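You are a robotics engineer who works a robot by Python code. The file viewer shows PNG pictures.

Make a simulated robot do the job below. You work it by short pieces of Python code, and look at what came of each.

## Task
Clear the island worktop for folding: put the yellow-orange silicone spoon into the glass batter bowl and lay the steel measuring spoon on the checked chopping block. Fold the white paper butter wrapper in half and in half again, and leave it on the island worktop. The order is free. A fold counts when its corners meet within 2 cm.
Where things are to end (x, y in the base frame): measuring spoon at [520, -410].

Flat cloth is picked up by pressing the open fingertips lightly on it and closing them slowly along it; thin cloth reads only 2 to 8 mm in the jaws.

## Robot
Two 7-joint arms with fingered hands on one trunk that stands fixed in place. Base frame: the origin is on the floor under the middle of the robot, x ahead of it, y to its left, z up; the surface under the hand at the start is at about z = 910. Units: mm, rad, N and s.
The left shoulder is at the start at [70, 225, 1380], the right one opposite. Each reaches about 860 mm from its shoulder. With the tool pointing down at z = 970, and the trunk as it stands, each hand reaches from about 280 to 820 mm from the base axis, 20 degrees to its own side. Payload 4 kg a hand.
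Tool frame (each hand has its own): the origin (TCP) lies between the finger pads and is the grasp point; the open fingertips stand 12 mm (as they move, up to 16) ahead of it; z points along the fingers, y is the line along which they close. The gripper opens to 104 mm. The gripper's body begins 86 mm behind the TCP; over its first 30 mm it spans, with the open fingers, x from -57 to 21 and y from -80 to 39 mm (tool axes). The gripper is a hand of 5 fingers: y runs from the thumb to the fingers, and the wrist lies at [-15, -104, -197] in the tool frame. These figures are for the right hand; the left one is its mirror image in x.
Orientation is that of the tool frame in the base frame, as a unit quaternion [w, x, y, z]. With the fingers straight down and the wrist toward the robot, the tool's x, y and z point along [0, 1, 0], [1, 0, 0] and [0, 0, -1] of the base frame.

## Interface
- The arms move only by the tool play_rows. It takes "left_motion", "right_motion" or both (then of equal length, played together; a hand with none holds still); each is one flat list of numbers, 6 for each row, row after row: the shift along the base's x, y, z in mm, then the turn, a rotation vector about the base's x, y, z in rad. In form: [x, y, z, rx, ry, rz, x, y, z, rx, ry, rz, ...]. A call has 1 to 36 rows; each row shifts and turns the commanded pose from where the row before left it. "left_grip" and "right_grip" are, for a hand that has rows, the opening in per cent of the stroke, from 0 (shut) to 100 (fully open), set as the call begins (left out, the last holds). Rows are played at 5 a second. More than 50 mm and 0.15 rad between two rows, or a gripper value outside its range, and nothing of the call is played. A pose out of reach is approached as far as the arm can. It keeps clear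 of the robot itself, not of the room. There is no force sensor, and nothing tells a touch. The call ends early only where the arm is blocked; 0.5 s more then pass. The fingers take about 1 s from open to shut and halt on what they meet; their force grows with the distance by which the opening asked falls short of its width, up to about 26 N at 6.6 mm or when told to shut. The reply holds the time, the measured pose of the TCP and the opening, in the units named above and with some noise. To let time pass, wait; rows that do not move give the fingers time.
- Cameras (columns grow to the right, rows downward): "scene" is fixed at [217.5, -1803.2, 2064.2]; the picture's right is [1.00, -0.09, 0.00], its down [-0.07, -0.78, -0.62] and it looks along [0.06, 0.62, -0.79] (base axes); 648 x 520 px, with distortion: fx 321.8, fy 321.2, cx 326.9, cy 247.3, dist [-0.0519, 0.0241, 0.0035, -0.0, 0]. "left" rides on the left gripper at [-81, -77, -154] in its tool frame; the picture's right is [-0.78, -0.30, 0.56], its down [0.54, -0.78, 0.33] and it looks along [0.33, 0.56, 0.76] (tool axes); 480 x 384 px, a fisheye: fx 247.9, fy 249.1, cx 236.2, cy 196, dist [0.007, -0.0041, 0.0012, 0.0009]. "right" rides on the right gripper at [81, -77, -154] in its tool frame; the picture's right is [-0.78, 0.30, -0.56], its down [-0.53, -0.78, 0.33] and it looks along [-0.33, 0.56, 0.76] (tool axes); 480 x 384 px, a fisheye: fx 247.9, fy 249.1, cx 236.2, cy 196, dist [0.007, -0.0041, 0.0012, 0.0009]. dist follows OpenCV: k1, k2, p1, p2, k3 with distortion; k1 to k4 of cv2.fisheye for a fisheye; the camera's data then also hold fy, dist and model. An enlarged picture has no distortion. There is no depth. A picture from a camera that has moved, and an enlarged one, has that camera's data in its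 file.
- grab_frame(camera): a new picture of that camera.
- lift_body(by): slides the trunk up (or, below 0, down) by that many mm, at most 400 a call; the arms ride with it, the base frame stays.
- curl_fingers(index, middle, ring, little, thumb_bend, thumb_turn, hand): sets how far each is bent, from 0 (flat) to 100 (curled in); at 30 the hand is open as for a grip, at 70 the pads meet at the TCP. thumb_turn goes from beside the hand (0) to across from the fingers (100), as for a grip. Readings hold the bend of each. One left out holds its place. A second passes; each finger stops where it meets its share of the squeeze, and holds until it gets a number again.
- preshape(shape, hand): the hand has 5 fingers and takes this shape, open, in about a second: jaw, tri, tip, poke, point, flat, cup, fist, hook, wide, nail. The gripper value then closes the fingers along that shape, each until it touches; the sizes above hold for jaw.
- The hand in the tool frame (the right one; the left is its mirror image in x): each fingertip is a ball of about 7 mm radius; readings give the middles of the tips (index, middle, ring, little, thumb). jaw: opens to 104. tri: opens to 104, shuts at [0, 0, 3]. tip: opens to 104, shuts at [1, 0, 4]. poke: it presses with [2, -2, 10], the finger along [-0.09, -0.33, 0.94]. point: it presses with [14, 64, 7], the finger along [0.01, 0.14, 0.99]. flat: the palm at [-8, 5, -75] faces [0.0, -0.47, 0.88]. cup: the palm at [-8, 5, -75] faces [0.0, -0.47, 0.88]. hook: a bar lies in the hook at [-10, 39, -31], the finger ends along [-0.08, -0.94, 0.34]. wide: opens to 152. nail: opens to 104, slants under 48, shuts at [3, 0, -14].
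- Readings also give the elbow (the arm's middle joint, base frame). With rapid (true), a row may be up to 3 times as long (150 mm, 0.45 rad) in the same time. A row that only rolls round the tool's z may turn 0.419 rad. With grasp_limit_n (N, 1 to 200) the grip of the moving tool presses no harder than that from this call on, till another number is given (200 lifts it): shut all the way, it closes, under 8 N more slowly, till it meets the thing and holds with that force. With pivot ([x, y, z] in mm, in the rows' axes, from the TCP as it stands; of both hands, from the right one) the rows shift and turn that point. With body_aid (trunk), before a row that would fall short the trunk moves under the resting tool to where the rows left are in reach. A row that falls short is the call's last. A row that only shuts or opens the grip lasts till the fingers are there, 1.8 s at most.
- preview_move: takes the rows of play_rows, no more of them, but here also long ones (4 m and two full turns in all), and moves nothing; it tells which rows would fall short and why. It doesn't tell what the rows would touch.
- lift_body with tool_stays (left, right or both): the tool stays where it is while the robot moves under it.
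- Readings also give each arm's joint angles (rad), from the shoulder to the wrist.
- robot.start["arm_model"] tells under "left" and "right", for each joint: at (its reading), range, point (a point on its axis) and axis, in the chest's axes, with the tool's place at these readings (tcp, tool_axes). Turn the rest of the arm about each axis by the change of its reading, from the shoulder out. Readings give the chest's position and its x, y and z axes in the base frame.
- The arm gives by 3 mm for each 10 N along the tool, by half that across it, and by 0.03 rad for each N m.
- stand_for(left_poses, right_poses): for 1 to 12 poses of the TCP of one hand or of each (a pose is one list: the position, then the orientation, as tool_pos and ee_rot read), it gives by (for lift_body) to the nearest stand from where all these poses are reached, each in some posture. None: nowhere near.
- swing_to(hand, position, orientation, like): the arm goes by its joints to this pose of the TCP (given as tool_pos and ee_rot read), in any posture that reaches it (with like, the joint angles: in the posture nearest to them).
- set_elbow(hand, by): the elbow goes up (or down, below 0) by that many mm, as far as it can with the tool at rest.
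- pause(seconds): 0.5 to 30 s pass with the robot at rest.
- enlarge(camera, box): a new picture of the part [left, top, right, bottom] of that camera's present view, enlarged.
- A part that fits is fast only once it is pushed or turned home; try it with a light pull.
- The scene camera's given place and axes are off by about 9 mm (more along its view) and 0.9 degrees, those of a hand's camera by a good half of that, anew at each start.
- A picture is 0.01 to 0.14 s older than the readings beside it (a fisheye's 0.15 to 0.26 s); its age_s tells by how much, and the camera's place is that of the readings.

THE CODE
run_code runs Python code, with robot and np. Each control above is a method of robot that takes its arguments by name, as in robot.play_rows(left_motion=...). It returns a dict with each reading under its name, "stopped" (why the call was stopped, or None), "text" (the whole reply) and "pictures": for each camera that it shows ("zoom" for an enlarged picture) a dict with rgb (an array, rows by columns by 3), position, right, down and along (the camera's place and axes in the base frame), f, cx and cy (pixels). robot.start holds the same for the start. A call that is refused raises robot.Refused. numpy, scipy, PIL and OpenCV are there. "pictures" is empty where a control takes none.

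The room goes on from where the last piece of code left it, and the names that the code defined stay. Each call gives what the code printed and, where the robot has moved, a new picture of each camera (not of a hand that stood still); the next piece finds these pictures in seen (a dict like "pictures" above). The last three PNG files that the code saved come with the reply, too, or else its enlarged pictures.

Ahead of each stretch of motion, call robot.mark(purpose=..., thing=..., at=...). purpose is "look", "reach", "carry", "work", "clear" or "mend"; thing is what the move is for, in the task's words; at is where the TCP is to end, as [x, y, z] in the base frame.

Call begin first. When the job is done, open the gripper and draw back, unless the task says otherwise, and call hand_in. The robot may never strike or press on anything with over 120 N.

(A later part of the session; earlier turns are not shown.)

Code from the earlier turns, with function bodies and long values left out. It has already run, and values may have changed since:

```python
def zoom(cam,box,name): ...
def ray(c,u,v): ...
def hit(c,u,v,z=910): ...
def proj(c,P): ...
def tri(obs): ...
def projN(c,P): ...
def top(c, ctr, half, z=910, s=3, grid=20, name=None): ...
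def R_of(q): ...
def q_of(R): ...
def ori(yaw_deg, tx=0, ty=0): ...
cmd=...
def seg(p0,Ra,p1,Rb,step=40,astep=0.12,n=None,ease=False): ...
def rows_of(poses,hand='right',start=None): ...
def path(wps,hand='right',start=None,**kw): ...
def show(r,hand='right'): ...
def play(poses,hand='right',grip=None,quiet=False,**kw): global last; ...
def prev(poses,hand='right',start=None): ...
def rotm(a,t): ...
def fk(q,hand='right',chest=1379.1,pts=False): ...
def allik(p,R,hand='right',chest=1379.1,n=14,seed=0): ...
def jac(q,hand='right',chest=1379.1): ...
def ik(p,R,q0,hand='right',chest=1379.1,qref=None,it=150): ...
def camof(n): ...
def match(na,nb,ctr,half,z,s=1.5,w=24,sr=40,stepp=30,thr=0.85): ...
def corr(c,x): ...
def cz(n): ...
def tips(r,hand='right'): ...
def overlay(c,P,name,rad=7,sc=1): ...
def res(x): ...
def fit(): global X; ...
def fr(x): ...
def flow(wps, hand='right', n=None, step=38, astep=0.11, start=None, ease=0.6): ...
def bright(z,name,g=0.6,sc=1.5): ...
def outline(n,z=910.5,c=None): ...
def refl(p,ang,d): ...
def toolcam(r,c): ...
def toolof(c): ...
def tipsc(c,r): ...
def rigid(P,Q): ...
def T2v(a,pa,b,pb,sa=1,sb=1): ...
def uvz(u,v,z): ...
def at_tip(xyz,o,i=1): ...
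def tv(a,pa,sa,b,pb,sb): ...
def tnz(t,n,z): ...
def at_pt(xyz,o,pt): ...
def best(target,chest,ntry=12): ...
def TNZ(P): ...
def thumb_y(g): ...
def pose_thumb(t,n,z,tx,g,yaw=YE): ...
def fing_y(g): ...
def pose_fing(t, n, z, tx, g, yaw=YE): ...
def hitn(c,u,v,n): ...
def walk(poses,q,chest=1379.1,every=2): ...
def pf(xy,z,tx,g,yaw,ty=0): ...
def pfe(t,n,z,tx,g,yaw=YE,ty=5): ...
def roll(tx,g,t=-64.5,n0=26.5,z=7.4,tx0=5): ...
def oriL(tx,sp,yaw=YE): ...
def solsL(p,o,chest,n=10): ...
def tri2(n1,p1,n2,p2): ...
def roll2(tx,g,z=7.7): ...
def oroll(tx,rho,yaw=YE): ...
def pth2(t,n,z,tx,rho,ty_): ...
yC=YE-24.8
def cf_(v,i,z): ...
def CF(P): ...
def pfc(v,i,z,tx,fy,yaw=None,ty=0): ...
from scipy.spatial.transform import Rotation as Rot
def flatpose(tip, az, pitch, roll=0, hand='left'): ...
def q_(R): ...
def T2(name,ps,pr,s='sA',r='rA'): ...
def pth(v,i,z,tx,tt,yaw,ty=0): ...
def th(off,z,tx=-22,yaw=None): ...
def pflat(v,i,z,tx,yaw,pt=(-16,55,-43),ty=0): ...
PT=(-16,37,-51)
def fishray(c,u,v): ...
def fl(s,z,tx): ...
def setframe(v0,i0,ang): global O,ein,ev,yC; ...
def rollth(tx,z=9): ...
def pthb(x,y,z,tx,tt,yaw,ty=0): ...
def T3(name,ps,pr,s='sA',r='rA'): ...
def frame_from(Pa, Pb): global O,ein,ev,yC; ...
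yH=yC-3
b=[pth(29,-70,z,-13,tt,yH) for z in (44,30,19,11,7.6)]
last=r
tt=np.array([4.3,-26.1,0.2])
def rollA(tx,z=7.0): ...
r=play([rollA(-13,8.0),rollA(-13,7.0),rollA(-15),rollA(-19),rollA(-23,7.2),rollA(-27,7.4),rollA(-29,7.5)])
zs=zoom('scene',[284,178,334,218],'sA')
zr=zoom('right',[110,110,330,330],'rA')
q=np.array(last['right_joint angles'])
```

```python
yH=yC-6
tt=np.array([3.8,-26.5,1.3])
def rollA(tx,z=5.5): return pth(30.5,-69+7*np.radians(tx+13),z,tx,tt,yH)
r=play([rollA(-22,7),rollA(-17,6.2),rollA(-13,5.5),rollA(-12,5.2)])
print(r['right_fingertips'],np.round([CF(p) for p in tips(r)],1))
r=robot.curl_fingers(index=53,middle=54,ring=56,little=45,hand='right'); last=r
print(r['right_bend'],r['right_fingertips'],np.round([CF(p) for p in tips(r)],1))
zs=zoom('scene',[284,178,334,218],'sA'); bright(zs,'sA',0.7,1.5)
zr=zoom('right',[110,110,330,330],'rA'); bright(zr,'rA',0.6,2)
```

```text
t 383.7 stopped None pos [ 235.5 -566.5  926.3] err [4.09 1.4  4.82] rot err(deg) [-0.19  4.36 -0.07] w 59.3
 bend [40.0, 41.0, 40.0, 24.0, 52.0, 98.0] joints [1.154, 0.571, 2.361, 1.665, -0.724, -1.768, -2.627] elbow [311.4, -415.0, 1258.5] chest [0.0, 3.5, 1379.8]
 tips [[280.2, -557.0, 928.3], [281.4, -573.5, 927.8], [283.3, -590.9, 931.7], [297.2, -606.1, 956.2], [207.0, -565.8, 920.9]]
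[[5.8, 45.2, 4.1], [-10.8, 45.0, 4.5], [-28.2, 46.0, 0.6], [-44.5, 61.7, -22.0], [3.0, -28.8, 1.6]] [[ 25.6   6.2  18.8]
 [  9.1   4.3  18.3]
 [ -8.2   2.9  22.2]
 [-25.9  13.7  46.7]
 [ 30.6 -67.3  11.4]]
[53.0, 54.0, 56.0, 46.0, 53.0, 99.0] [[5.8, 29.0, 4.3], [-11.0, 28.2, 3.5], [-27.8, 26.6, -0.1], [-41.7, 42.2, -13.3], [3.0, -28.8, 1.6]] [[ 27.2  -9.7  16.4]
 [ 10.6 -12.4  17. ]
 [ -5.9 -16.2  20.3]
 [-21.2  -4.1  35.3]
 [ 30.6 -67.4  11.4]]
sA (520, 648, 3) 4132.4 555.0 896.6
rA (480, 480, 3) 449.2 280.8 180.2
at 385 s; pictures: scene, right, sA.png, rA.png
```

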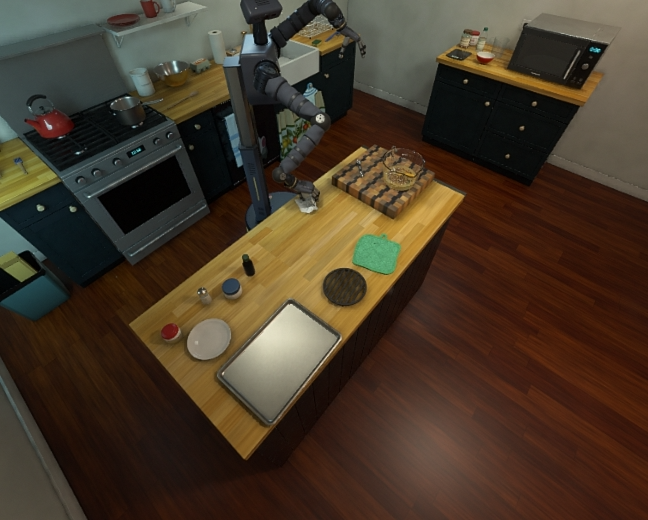

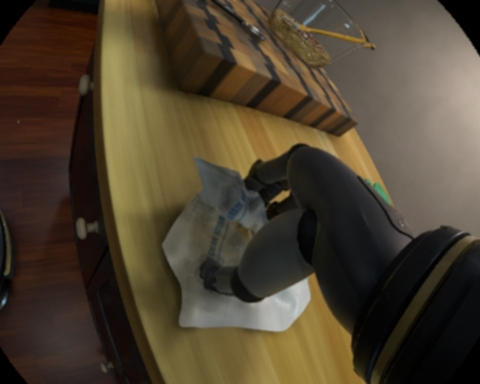

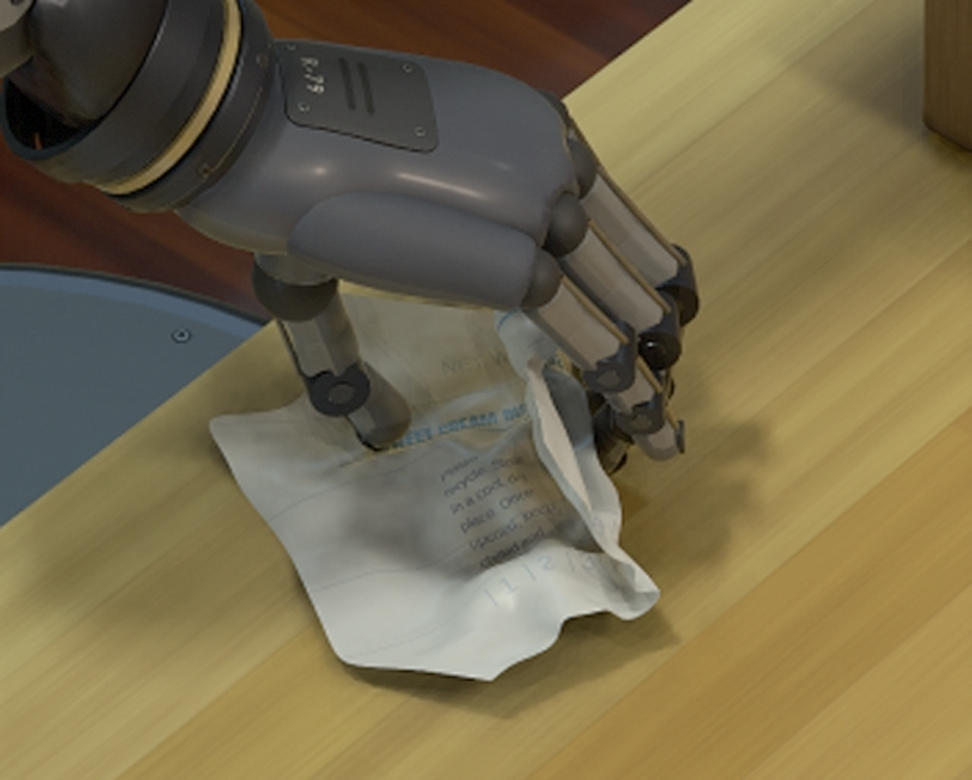

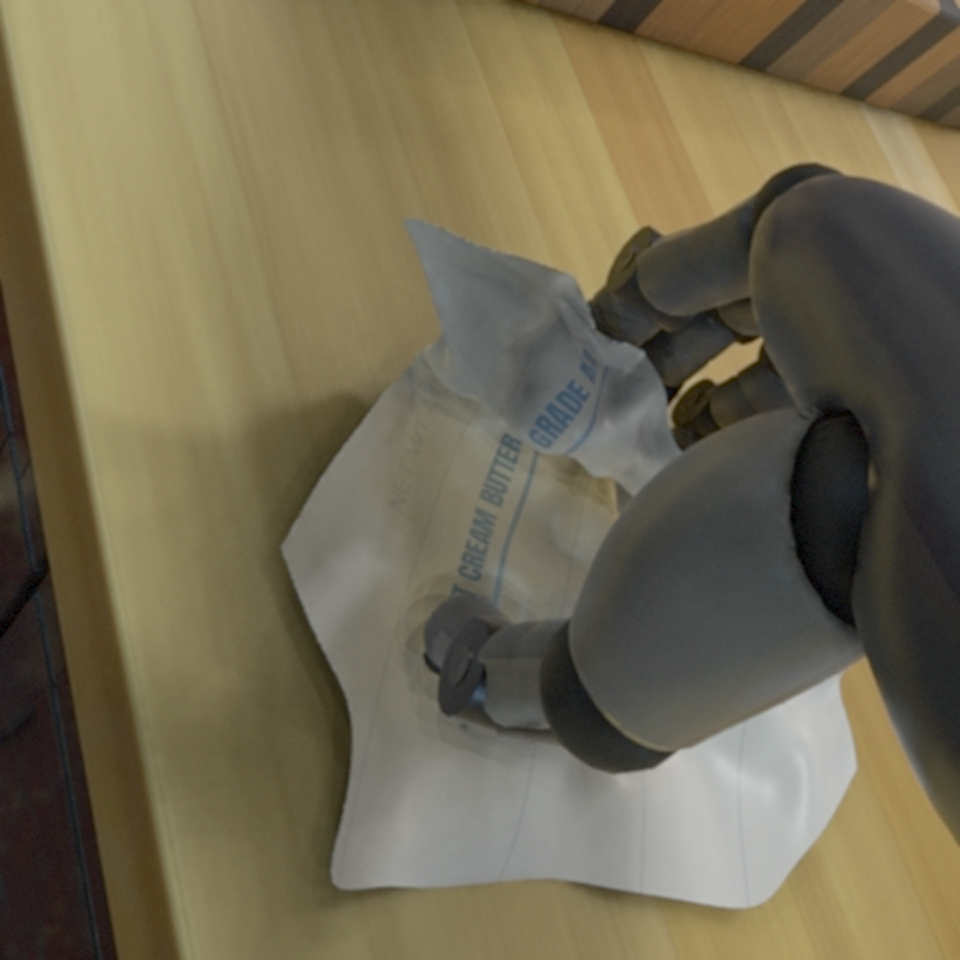

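```python
r=play([rollA(-15,6),rollA(-19,6.8),rollA(-23,7.3),rollA(-25,7.5)],quiet=True)
print(np.round([CF(p) for p in tips(r)],1))
r=robot.curl_fingers(index=66,middle=66,ring=66,little=60,hand='right'); last=r
print(r['right_bend'],r['right_fingertips'],np.round([CF(p) for p in tips(r)],1))
zs=zoom('scene',[284,178,334,218],'sA'); bright(zs,'sA',0.7,1.5)
zr=zoom('right',[110,110,330,330],'rA'); bright(zr,'rA',0.6,2)
```

```text
[[ 27.2 -14.9  28. ]
 [ 10.6 -17.7  28.5]
 [ -5.9 -22.2  31.2]
 [-22.1 -13.5  47.5]
 [ 31.1 -70.1   9.8]]
[66.0, 65.0, 66.0, 55.0, 54.0, 99.0] [[5.6, 13.0, 3.5], [-11.8, 12.7, 4.0], [-27.4, 12.8, 0.6], [-44.0, 27.5, -11.1], [3.3, -29.0, 3.1]] [[ 28.5 -30.   23.2]
 [ 11.2 -31.9  22.6]
 [ -4.2 -34.7  25.8]
 [-21.7 -26.9  42. ]
 [ 30.4 -69.4   8.5]]
sA (520, 648, 3) 4132.4 555.0 896.6
rA (480, 480, 3) 449.2 280.8 180.2
at 387 s; pictures: scene, right, sA.png, rA.png
```

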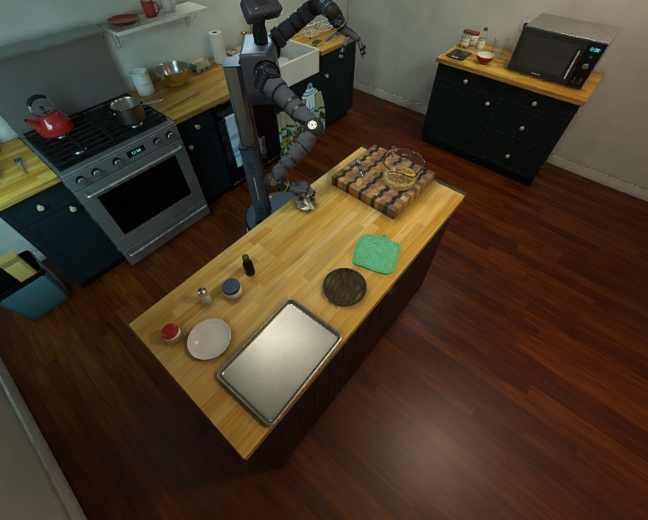

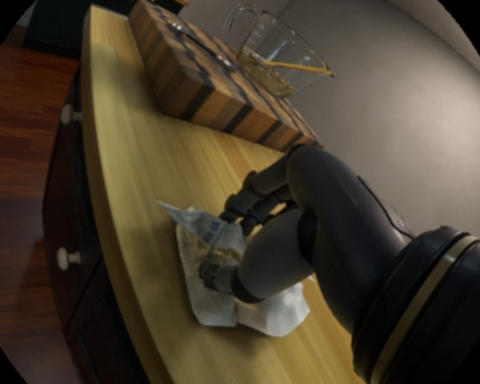

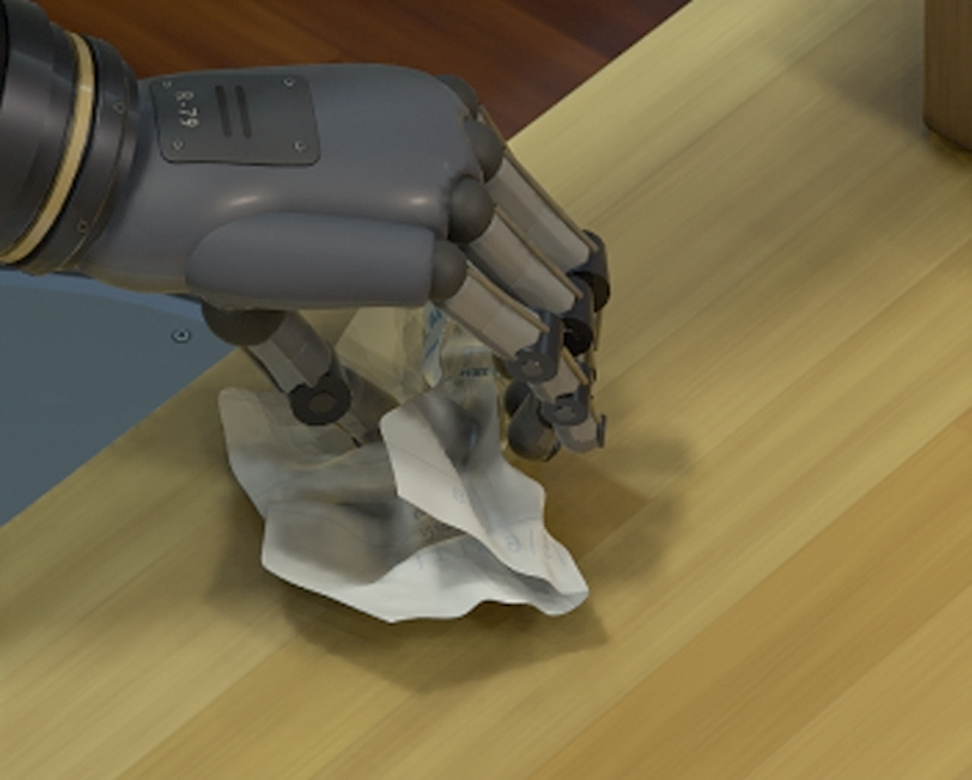

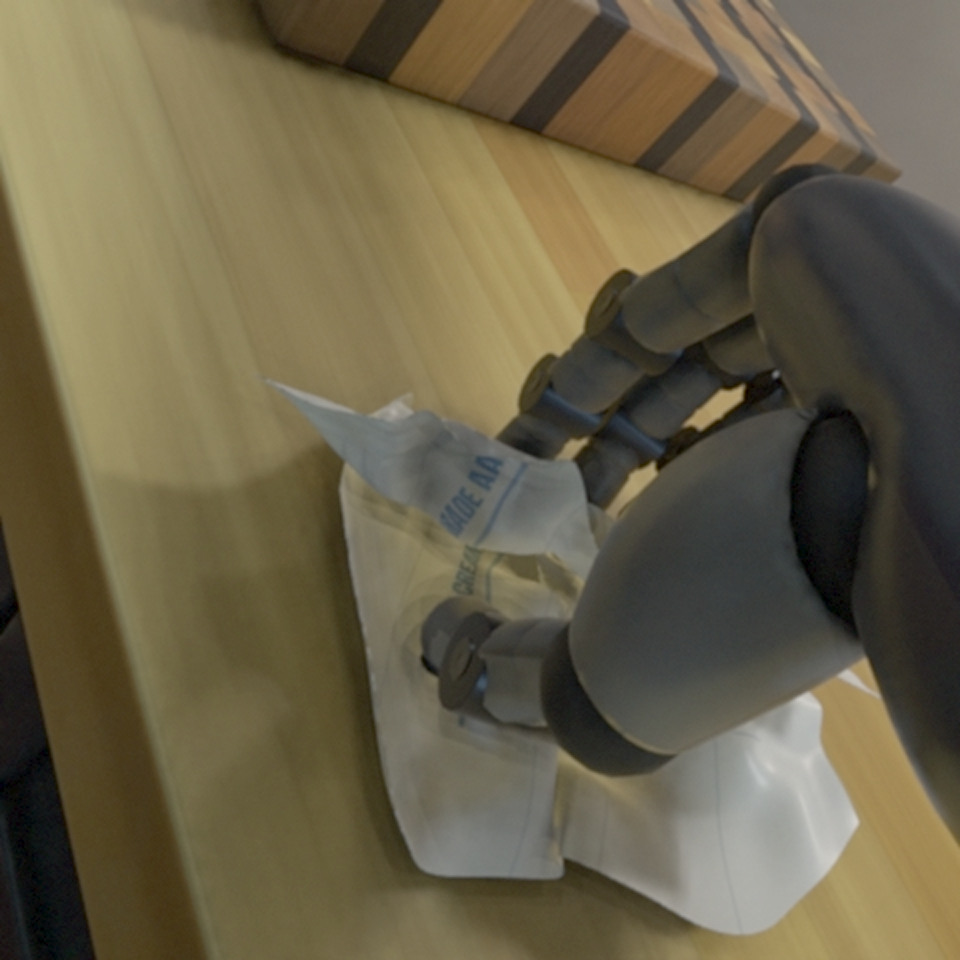

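```python
for n_,a,b in [('I',(390,623),(858,822)),('J',(262,565),(750,933)),('L',(222,390),(425,870)),('K',(265,515),(563,875)),('F',(398,492),(880,697))]:
    T2(n_,a,b)
cr=cz('rA'); cs=cz('sA')
for nm,px,hs in [('A',(266,380),(30,40,50,60)),('B',(430,412),(40,50,60)),('C',(577,463),(35,45,55)),('rv',(408,396),(5,15,25)),('N',(342,480),(5,15,25))]:
    print(nm,[np.round(CF(hit(cr,px[0]/2,px[1]/2,909.5+h))) for h in hs])
for nm,px,hs in [('apex',(588,595),(5,15,25)),('F',(398,492),(45,55,65)),('E',(380,418),(45,55,65)),('r',(545,490),(5,15,25))]:
    print(nm,[np.round(CF(hit(cs,px[0]/1.5,px[1]/1.5,909.5+h))) for h in hs])
zs=zoom('scene',[294,190,322,214],'sB'); bright(zs,'sB',0.6,1.5)
```

```text
I [-63. -87.  27.] 1.1
J [ -28. -113.   22.] 1.1
L [  39. -113.   21.] 2.9
K [   3. -106.    9.] 0.9
F [-42. -77.  52.] 2.2
A [array([ 86., -50.,  30.]), array([ 88., -60.,  40.]), array([ 91., -70.,  50.]), array([ 93., -80.,  60.])]
B [array([ 59., -49.,  40.]), array([ 64., -60.,  50.]), array([ 69., -71.,  60.])]
C [array([ 20., -36.,  35.]), array([ 29., -47.,  45.]), array([ 37., -59.,  55.])]
rv [array([48., -8.,  5.]), array([ 53., -19.,  15.]), array([ 57., -31.,  25.])]
N [array([ 59., -41.,   5.]), array([ 63., -50.,  15.]), array([ 67., -59.,  25.])]
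apex [array([-46., -32.,   5.]), array([-56., -34.,  15.]), array([-66., -37.,  25.])]
F [array([-36., -78.,  45.]), array([-46., -80.,  55.]), array([-57., -82.,  65.])]
E [array([ -8., -76.,  45.]), array([-19., -78.,  55.]), array([-29., -80.,  65.])]
r [array([ -5., -33.,   5.]), array([-15., -35.,  15.]), array([-25., -38.,  25.])]
sB (520, 648, 3) 4795.6 606.2 938.5
at 387 s; pictures: sB.png
```

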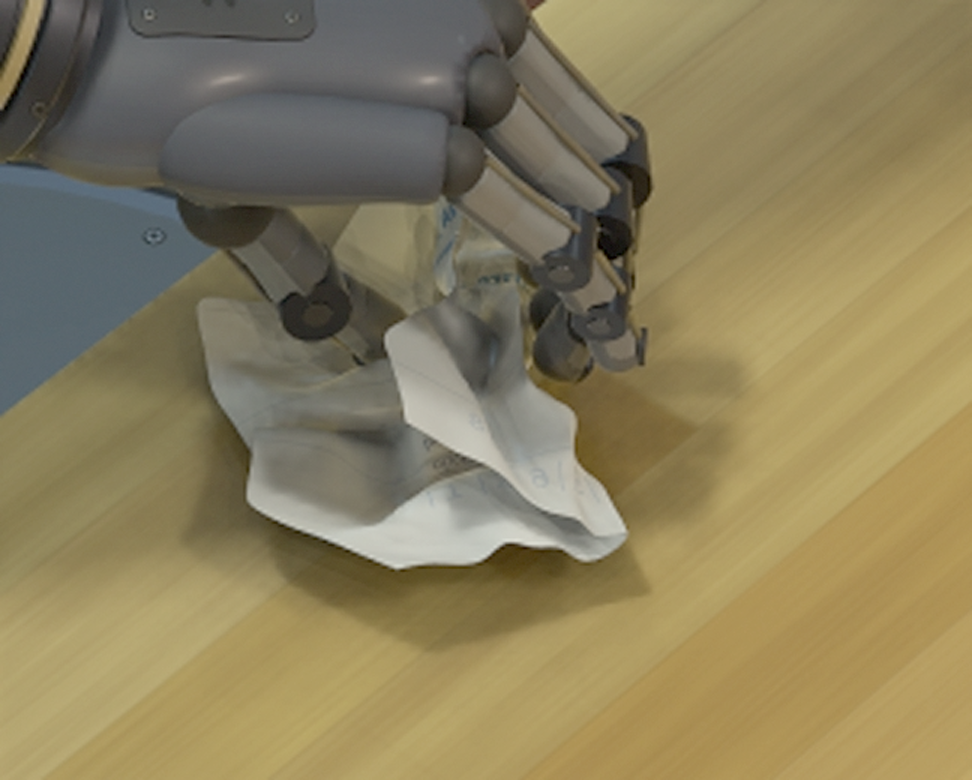

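```python
FT=np.array(last['right_fingertips'][:3]); fm=FT.mean(0); print(fm)
def pfm(v,i,z,tx,yaw,ty=0,pt=None):
    R=ori(yaw,tx,ty); return (cf_(v,i,z)-R.apply(fm if pt is None else np.array(pt,float)),R)
pc,Rc=cmd['right']; print(np.round(CF(pc+Rc.apply(fm)),1))
poses=[pfm(12,-32,23,-20,yH,1),pfm(12,-31.5,19.5,-14,yH,2),pfm(12,-31,16,-8,yH,3),pfm(12,-31,13,-2,yH,4),pfm(12,-31,10.5,3,yH,5),pfm(12,-31,8.5,7,yH,5)]
for p,R in poses: print(np.round([CF(p+R.apply(x)) for x in list(FT)+[last['right_fingertips'][4]]],1).tolist())
```

```text
[-11.2   12.83   2.7 ]
[ 11.8 -36.   22.9]
[[28.7, -29.9, 22.6], [11.4, -31.7, 21.7], [-4.1, -34.3, 24.7], [30.5, -69.5, 8.6]]
[[28.7, -29.5, 19.3], [11.4, -31.4, 18.2], [-4.1, -33.6, 21.0], [30.7, -70.4, 9.5]]
[[28.7, -29.1, 16.1], [11.5, -31.0, 14.7], [-4.2, -32.9, 17.2], [30.8, -70.7, 10.5]]
[[28.7, -29.1, 13.4], [11.5, -31.1, 11.7], [-4.2, -32.8, 14.0], [30.8, -71.1, 12.2]]
[[28.7, -29.0, 11.2], [11.5, -31.3, 9.2], [-4.2, -32.7, 11.2], [30.8, -71.0, 13.6]]
[[28.7, -29.0, 9.1], [11.5, -31.3, 7.2], [-4.2, -32.7, 9.2], [30.7, -70.7, 14.5]]
at 387 s; pictures: none, as the robot has not moved
```

```python
r=play(poses)
print(r['right_fingertips'],np.round([CF(p) for p in tips(r)],1))
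zs=zoom('scene',[288,184,328,218],'sA'); bright(zs,'sA',0.6,1.5)
zr=zoom('right',[110,120,330,340],'rA'); bright(zr,'rA',0.6,2)
```

```text
t 388.9 stopped None pos [ 235.8 -567.2  924.3] err [2.76 0.28 1.1 ] rot err(deg) [-0.39  4.23  0.18] w 33.5
 bend [66.0, 68.0, 66.0, 60.0, 55.0, 99.0] joints [1.192, 0.419, 2.185, 1.646, -0.895, -1.552, -2.363] elbow [339.2, -373.1, 1260.2] chest [0.8, 2.0, 1382.3]
 tips [[246.3, -559.7, 919.0], [245.4, -576.3, 917.5], [250.1, -593.3, 918.9], [264.4, -608.4, 927.5], [199.6, -568.7, 928.4]]
[[6.3, 11.9, 3.6], [-10.3, 9.9, 4.1], [-27.4, 12.8, 0.6], [-42.7, 23.8, -11.7], [1.4, -36.3, 3.2]] [[ 29.3 -27.6   9.5]
 [ 13.2 -31.6   8. ]
 [ -4.4 -30.2   9.4]
 [-22.  -19.   18. ]
 [ 29.2 -75.2  18.9]]
sA (520, 648, 3) 4795.6 606.8 953.3
rA (480, 480, 3) 440.6 281.0 156.4
at 389 s; pictures: scene, right, sA.png, rA.png
```

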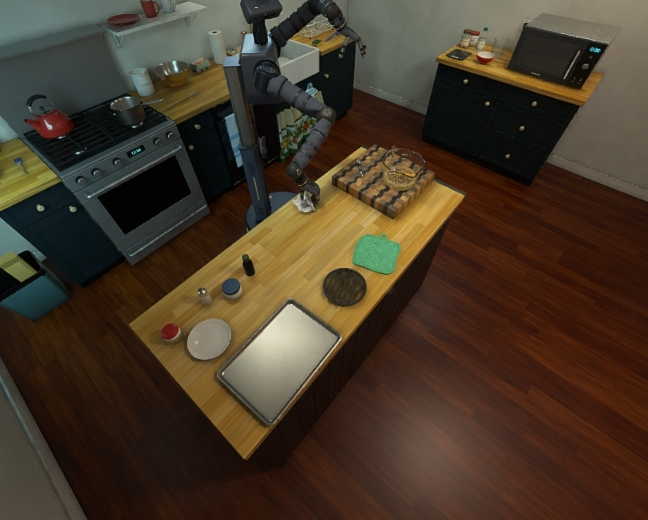

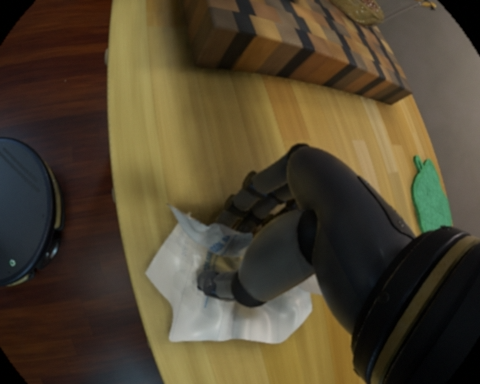

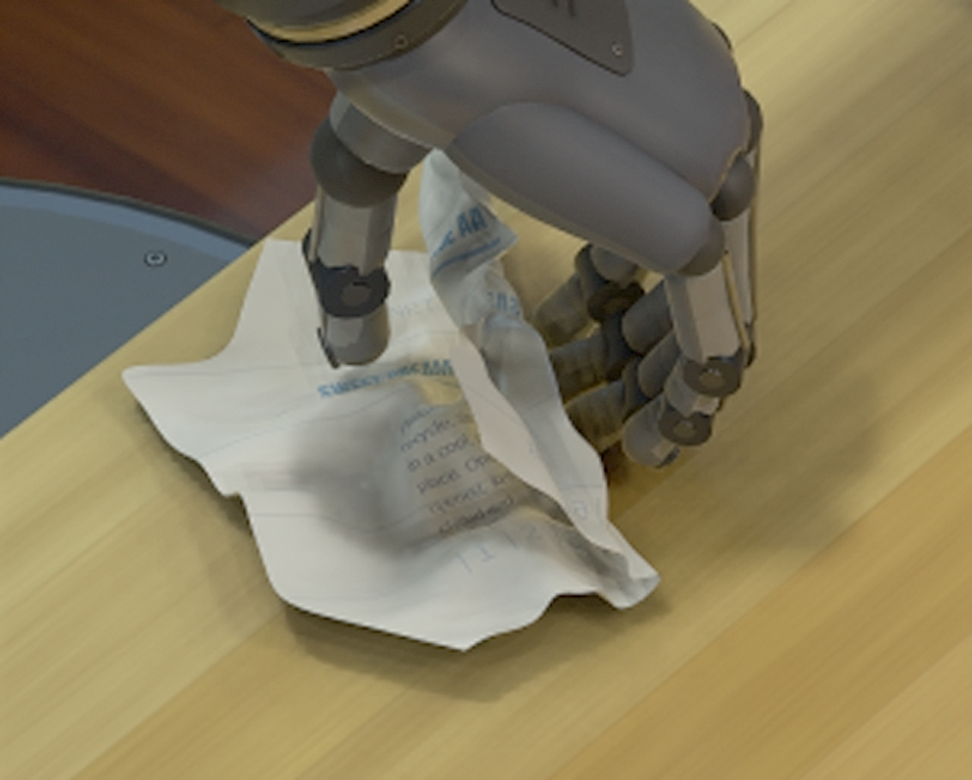

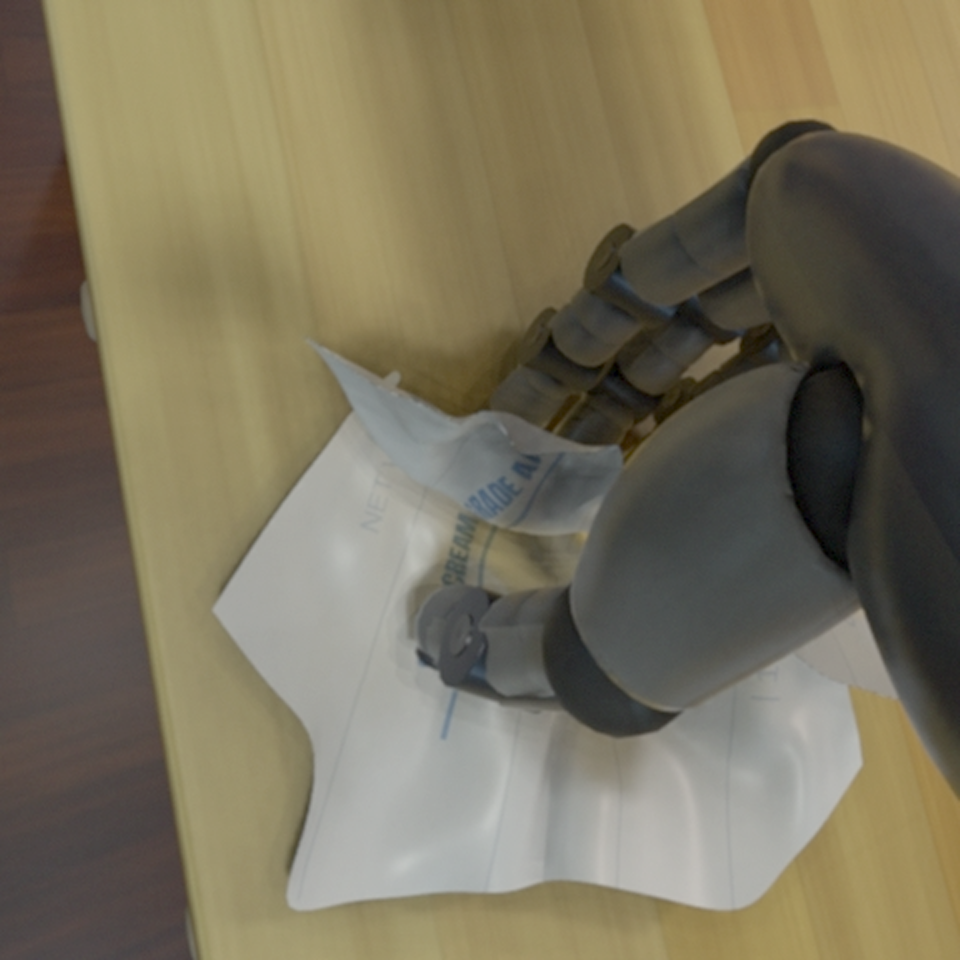

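```python
def resync():
    p=np.array(last['right_tool_pos']); w,x,y,z=last['right_ee_rot']; cmd['right']=(p,Rot.from_quat([x,y,z,w]))
old=cmd['right']; 
print(np.round(np.array(last['right_tool_pos'])-old[0],1))
resync()
for n_,a,b in [('I',(465,650),(862,762)),('J',(278,592),(745,908)),('L',(122,377),(290,905)),('N',(266,240),(213,608)),('C',(516,240),(622,448))]:
    T2(n_,a,b)
cr=cz('rA'); cs=cz('sA')
for nm,px,hs in [('A',(307,340),(40,50,60)),('B',(490,412),(45,55,65)),('rv',(398,375),(3,10,20))]:
    print(nm,[np.round(CF(hit(cr,px[0]/2,px[1]/2,909.5+h))) for h in hs])
for nm,px,hs in [('apex',(660,580),(3,10,20)),('F',(487,455),(45,55,65)),('E',(465,385),(45,55,65)),('B',(435,152),(45,55,65)),('r',(603,470),(3,10,20)),('r',(545,345),(3,10,20))]:
    print(nm,[np.round(CF(hit(cs,px[0]/1.5,px[1]/1.5,909.5+h))) for h in hs])
zs=zoom('scene',[300,190,322,214],'sB'); bright(zs,'sB',0.55,1.5)
```

```text
[2.8 0.3 1.1]
I [-75. -75.  17.] 1.2
J [ -49. -110.   20.] 2.2
L [  39. -129.   10.] 1.0
N [ 72. -87.  12.] 1.3
C [ 19. -38.  46.] 1.5
A [array([ 78., -40.,  40.]), array([ 79., -42.,  50.]), array([ 79., -45.,  60.])]
B [array([ 45., -40.,  45.]), array([ 48., -43.,  55.]), array([ 51., -45.,  65.])]
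rv [array([ 55., -30.,   3.]), array([ 57., -32.,  10.]), array([ 58., -34.,  20.])]
apex [array([-52., -26.,   3.]), array([-59., -28.,  10.]), array([-69., -30.,  20.])]
F [array([-45., -62.,  45.]), array([-56., -64.,  55.]), array([-66., -66.,  65.])]
E [array([-23., -62.,  45.]), array([-33., -64.,  55.]), array([-43., -66.,  65.])]
B [array([ 54., -50.,  45.]), array([ 43., -52.,  55.]), array([ 32., -54.,  65.])]
r [array([-14., -30.,   3.]), array([-22., -31.,  10.]), array([-32., -33.,  20.])]
r [array([ 29., -32.,   3.]), array([ 22., -34.,  10.]), array([ 11., -36.,  20.])]
sB (520, 648, 3) 4795.6 561.3 937.9
at 389 s; pictures: sB.png
```

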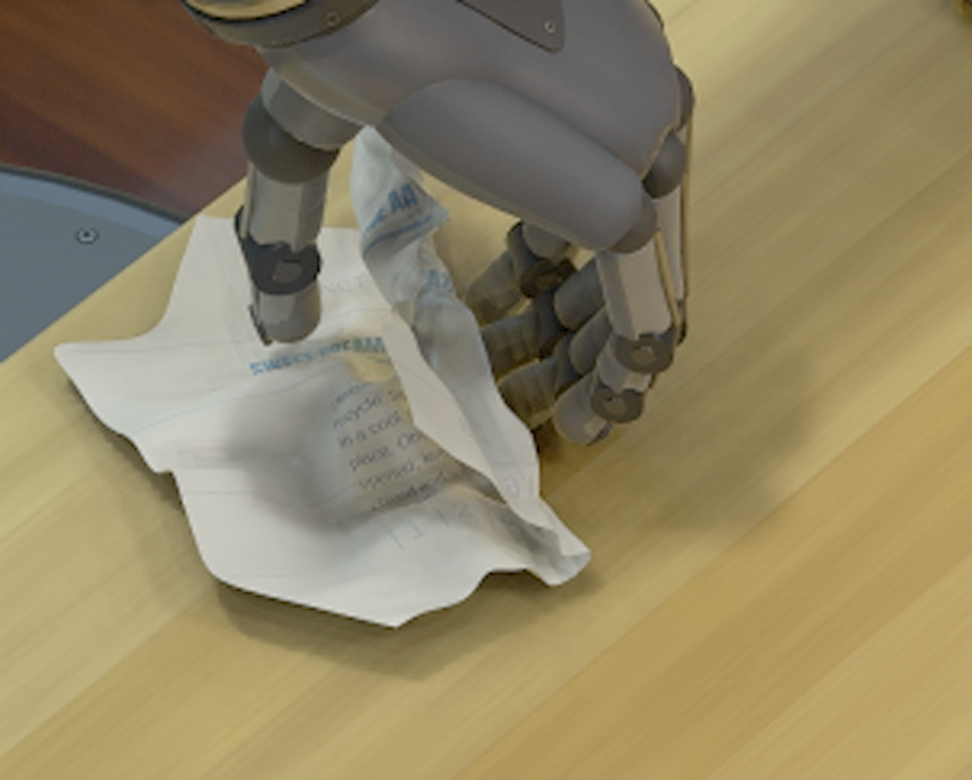

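```python
pc,Rc=cmd['right']
robot.mark(purpose='reach',thing='white paper butter wrapper',at=[float(x) for x in pc+np.array([0,0,100])])
e_in=cf_(0,1,0)-cf_(0,0,0)
a=[(pc+np.array([0,0,dz])+e_in*di,Rc) for dz,di in ((2,1),(4,3),(7,5),(14,7),(30,8),(50,8))]
tgt=pflat(0,-45,150,-20,-40,PT)
b=flow([tgt],step=22,astep=0.13,start=a[-1])
print(len(a+b)); prev(a+b)
r=play(a+b,grip=100)
r=robot.preshape(shape='flat',hand='right'); last=r
zs=zoom('scene',[288,184,328,218],'sA'); bright(zs,'sA',0.6,1.5)
zr=zoom('right',[130,170,330,370],'rA'); bright(zr,'rA',0.6,2)
```

```text
16
every row is in reach
right fingertips at the last pose, as now bent (base frame): [[245.0, -572.0, 997.0], [234.0, -583.0, 996.0], [223.0, -598.0, 1000.0], [218.0, -613.0, 1016.0], [207.0, -545.0, 981.0]]
t 392.4 stopped None pos [ 230.2 -568.9  997.4] err [-1.51 -0.55 -1.52] rot err(deg) [ 0.19 -0.07  0.25] w 97.9
 bend [30.0, 30.0, 30.0, 31.0, 34.0, 97.0] joints [1.478, 0.602, 2.478, 2.142, -0.264, -1.696, -2.484] elbow [331.2, -420.3, 1341.6] chest [-0.6, 0.4, 1379.6]
 tips [[277.8, -600.9, 1015.6], [266.2, -613.5, 1013.9], [254.8, -624.5, 1018.1], [238.9, -632.2, 1034.6], [188.8, -533.8, 975.5]]
sA (520, 648, 3) 4795.6 606.8 953.3
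rA (480, 480, 3) 462.0 256.9 55.9
at 393 s; pictures: scene, right, sA.png, rA.png
```

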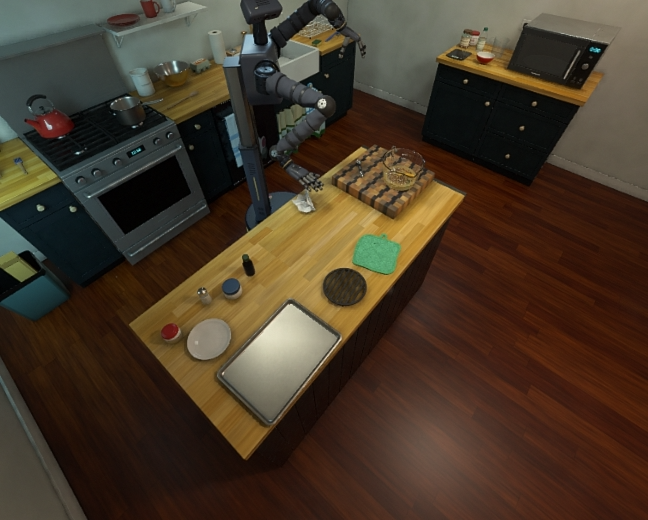

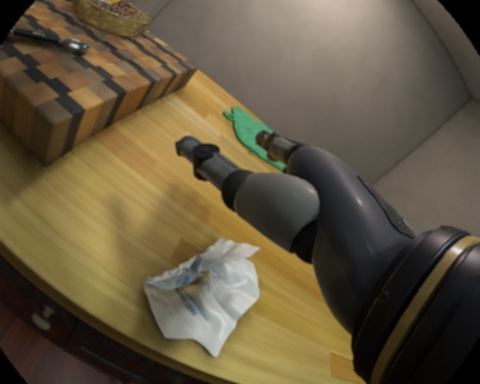

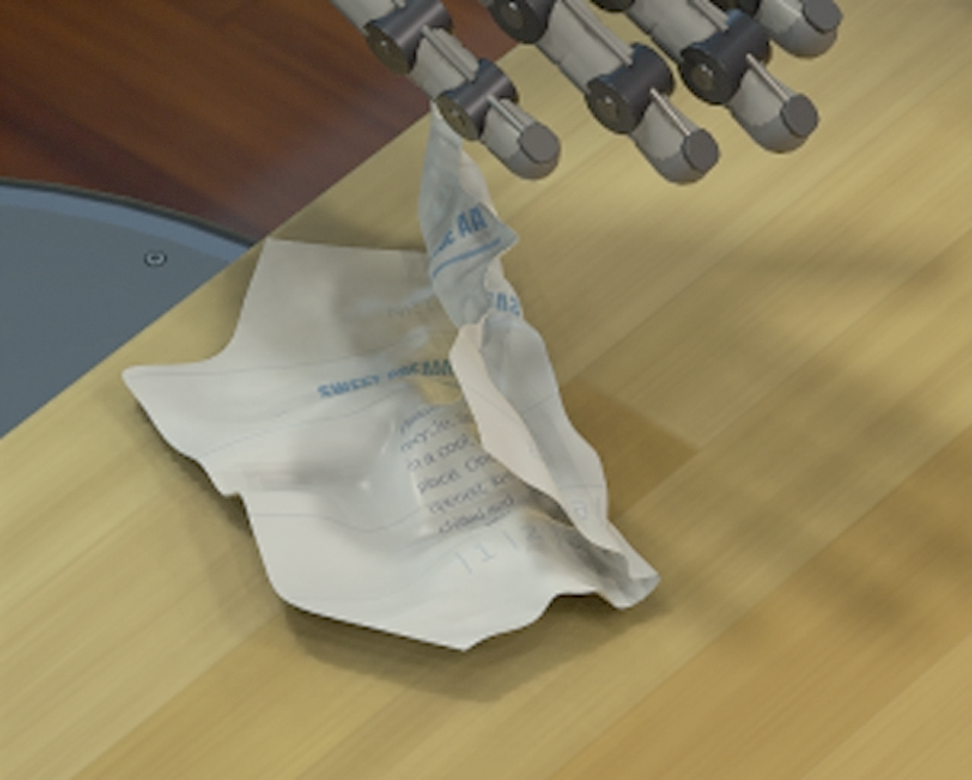

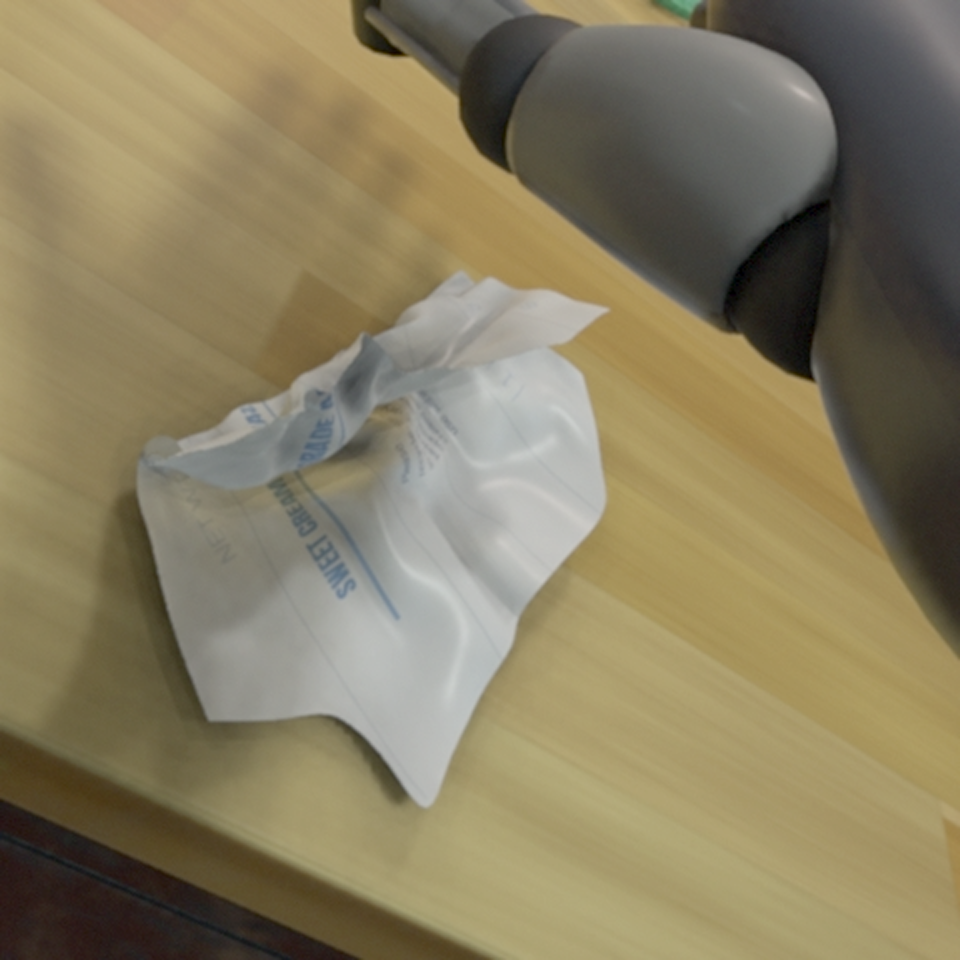

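```python
PP={}
for n_,a,b in [('F',(487,455),(610,310)),('E',(450,360),(548,290)),('A',(434,103),(143,456)),('C',(518,240),(365,333)),('apex',(660,580),(463,271)),('I',(465,650),(582,372)),('N',(266,240),(208,720)),('L',(122,377),(425,807))]:
    PP[n_]=T2(n_,a,b)
cr=cz('rA')
for nm,px,hs in [('rv',(155,440),(3,10)),('r',(250,405),(3,10)),('r',(305,375),(3,10)),('r',(405,310),(3,10)),('B',(300,420),(50,58))]:
    print(nm,[np.round(CF(hit(cr,px[0]/2,px[1]/2,909.5+h))) for h in hs])
```

```text
F [-54. -65.  54.] 0.9
E [-27. -59.  58.] 6.3
A [ 77. -43.  39.] 1.5
C [ 21. -39.  44.] 0.5
apex [-59. -28.  10.] 0.6
I [-74. -76.  16.] 0.3
N [ 74. -88.  11.] 0.4
L [  40. -130.    9.] 0.6
rv [array([ 54., -34.,   3.]), array([ 58., -35.,  10.])]
r [array([ 28., -36.,   3.]), array([ 33., -37.,  10.])]
r [array([  9., -36.,   3.]), array([ 15., -37.,  10.])]
r [array([-35., -31.,   3.]), array([-28., -32.,  10.])]
B [array([ 51., -51.,  50.]), array([ 57., -52.,  58.])]
at 393 s; pictures: none, as the robot has not moved
```

```python
PM=(-16,20,-62.5)   # underside at the knuckle line
yF=-64
def fl2(i,z,tx=-28,v=5): return pflat(v,i,z,tx,yF,PM)
a=flow([fl2(-38,100,-26),fl2(-38,72)],step=16,astep=0.1)
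b=[fl2(i,z) for i,z in ((-39,65),(-42,60),(-47,56.5),(-53,53.5),(-59,50),(-64,46),(-68,42),(-70,38))]
print(len(a+b)); prev(a+b)
p,R=b[-1]; print([np.round(CF(p+R.apply(x))) for x in ([10.5,95,-21],[-11,106.7,-19],[-55,75,-36],[39,57,-47],[-15,-56,-93],[10,-33,-84],[81,-77,-154])])
robot.mark(purpose='work',thing='white paper butter wrapper',at=[float(x) for x in b[-1][0]])
r=play(a+b)
print(np.round([CF(p) for p in tips(r)],1))
zs=zoom('scene',[286,184,326,218],'sA'); bright(zs,'sA',0.6,1.5)
zr=zoom('right',[190,130,370,310],'rA'); bright(zr,'rA',0.55,2)
```

```text
16
every row is in reach
right fingertips at the last pose, as now bent (base frame): [[271.0, -655.0, 943.0], [257.0, -674.0, 941.0], [232.0, -674.0, 940.0], [202.0, -661.0, 941.0], [282.0, -596.0, 945.0]]
[array([-71., -22.,  37.]), array([-87., -40.,  40.]), array([-64., -92.,  40.]), array([-19.,  -6.,  42.]), array([ 84., -90.,  29.]), array([ 67., -60.,  32.]), array([155., -10.,  73.])]
t 397.0 stopped None pos [ 229.7 -595.4  880. ] err [ 0.99 -0.4  -2.93] rot err(deg) [0.15 0.16 0.31] w 0.0
 bend [1.0, 0.0, 0.0, 3.0, 70.0, 0.0] joints [0.972, 0.115, 2.564, 1.778, 0.634, -1.203, -2.03] elbow [327.9, -273.5, 1180.7] chest [-0.1, -1.2, 1380.7]
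 tips [[272.0, -656.9, 941.2], [258.4, -675.3, 946.5], [232.8, -677.1, 946.0], [203.1, -663.5, 943.9], [278.5, -603.8, 948.0]]
[[-71.  -20.5  31.7]
 [-86.5 -37.4  37. ]
 [-83.5 -62.8  36.5]
 [-64.5 -89.5  34.4]
 [-20.   -4.3  38.5]]
sA (520, 648, 3) 4795.6 636.4 953.3
rA (480, 480, 3) 562.7 114.0 169.5
at 397 s; pictures: scene, right, sA.png, rA.png
```

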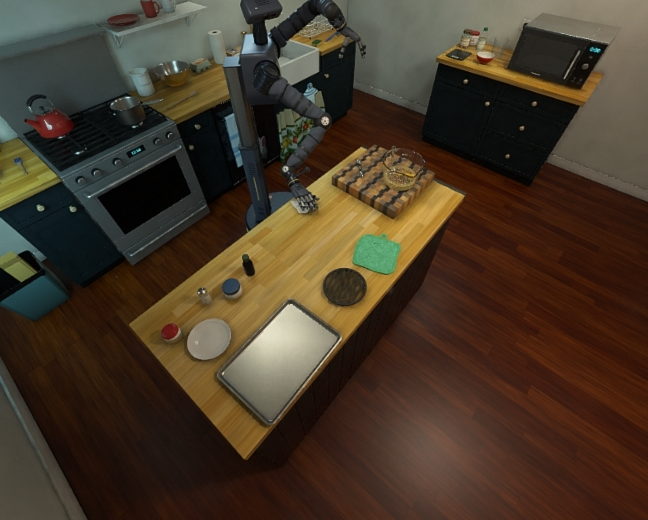

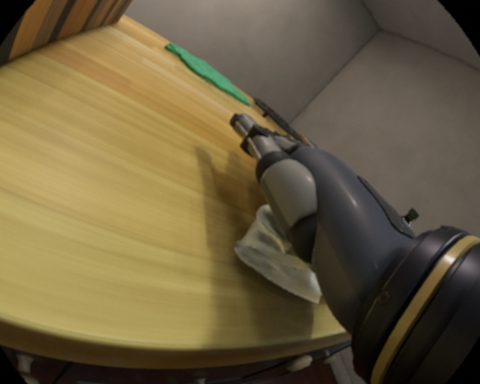

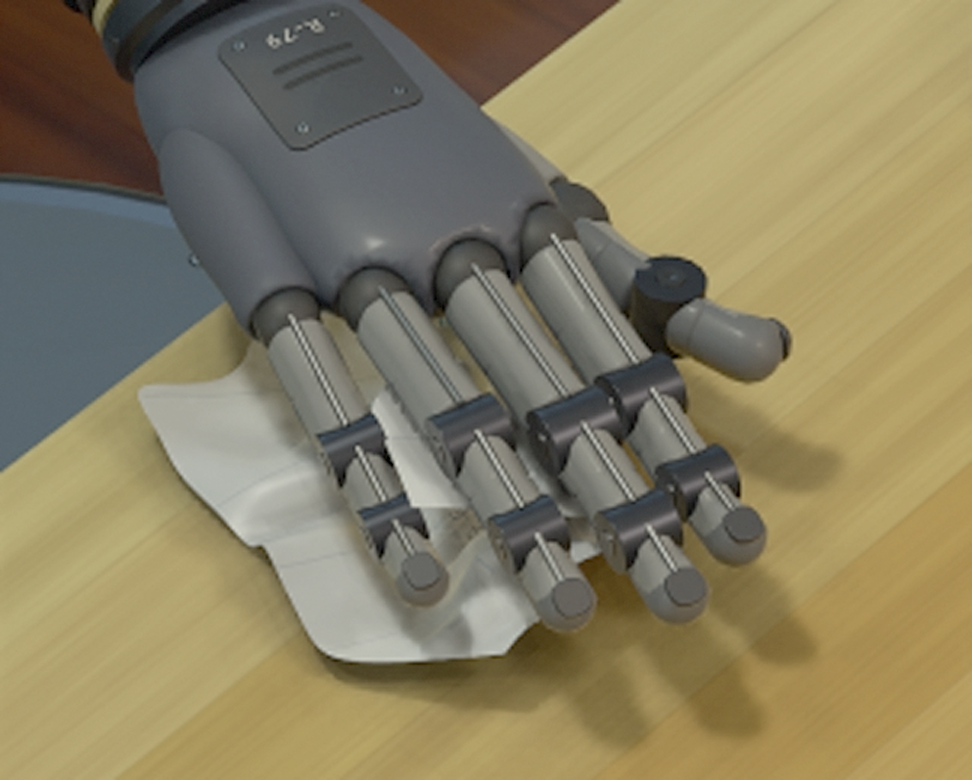

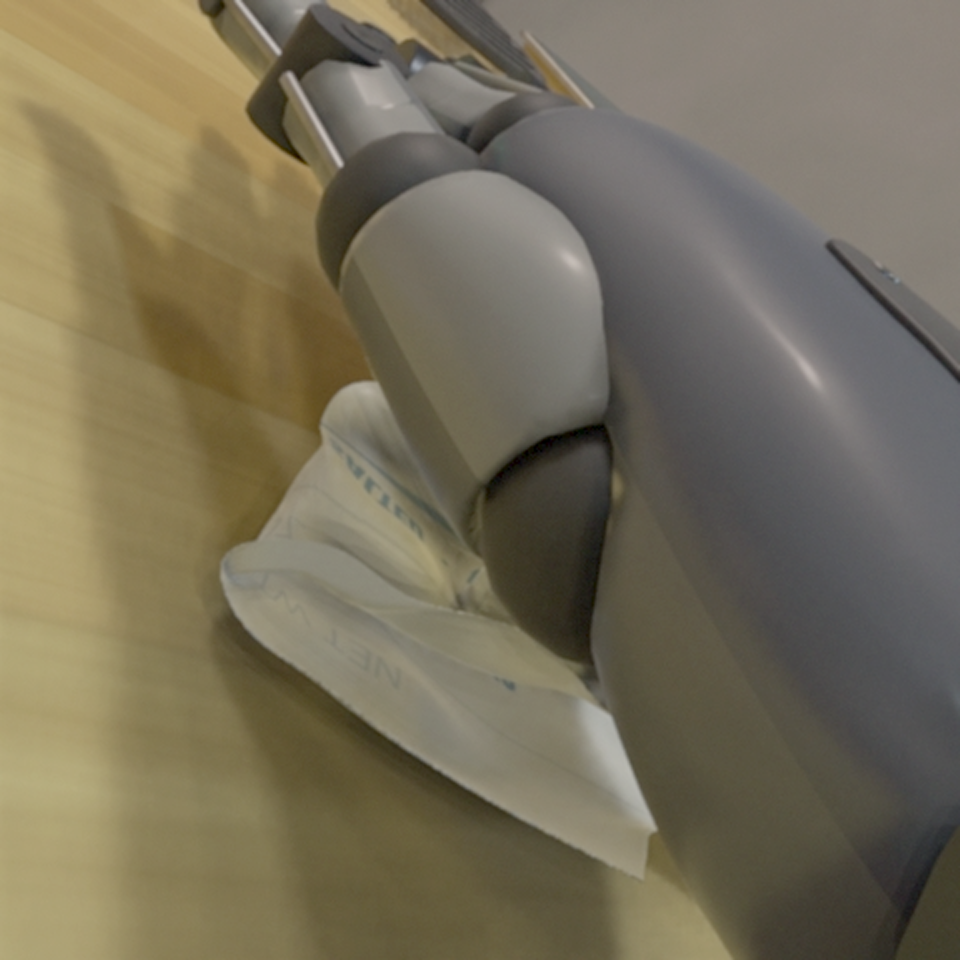

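```python
b=[fl2(i,z) for i,z in ((-71.5,34),(-72.5,30),(-73,26),(-73,22),(-73,19),(-73,17))]
r=play(b)
print(np.round([CF(p) for p in tips(r)],1))
zs=zoom('scene',[286,184,326,218],'sA'); bright(zs,'sA',0.6,1.5)
zr=zoom('right',[190,130,370,310],'rA'); bright(zr,'rA',0.55,2)
```

```text
t 398.7 stopped None pos [ 226.6 -594.4  860.6] err [ 0.84  1.16 -1.33] rot err(deg) [0.15 0.16 0.31] w 0.0
 bend [0.0, 0.0, 0.0, 3.0, 70.0, 0.0] joints [0.915, 0.105, 2.56, 1.702, 0.674, -1.164, -2.039] elbow [317.1, -270.2, 1168.4] chest [0.4, 0.2, 1380.8]
 tips [[268.9, -654.7, 923.9], [255.3, -674.3, 927.1], [229.6, -676.7, 926.6], [200.0, -662.5, 924.5], [275.5, -601.3, 927.6]]
[[-68.2 -23.2  14.4]
 [-84.9 -40.3  17.6]
 [-82.5 -65.9  17.1]
 [-63.  -92.3  15. ]
 [-17.   -6.7  18.1]]
sA (520, 648, 3) 4795.6 636.4 953.3
rA (480, 480, 3) 562.7 114.0 169.5
at 399 s; pictures: scene, right, sA.png, rA.png
```

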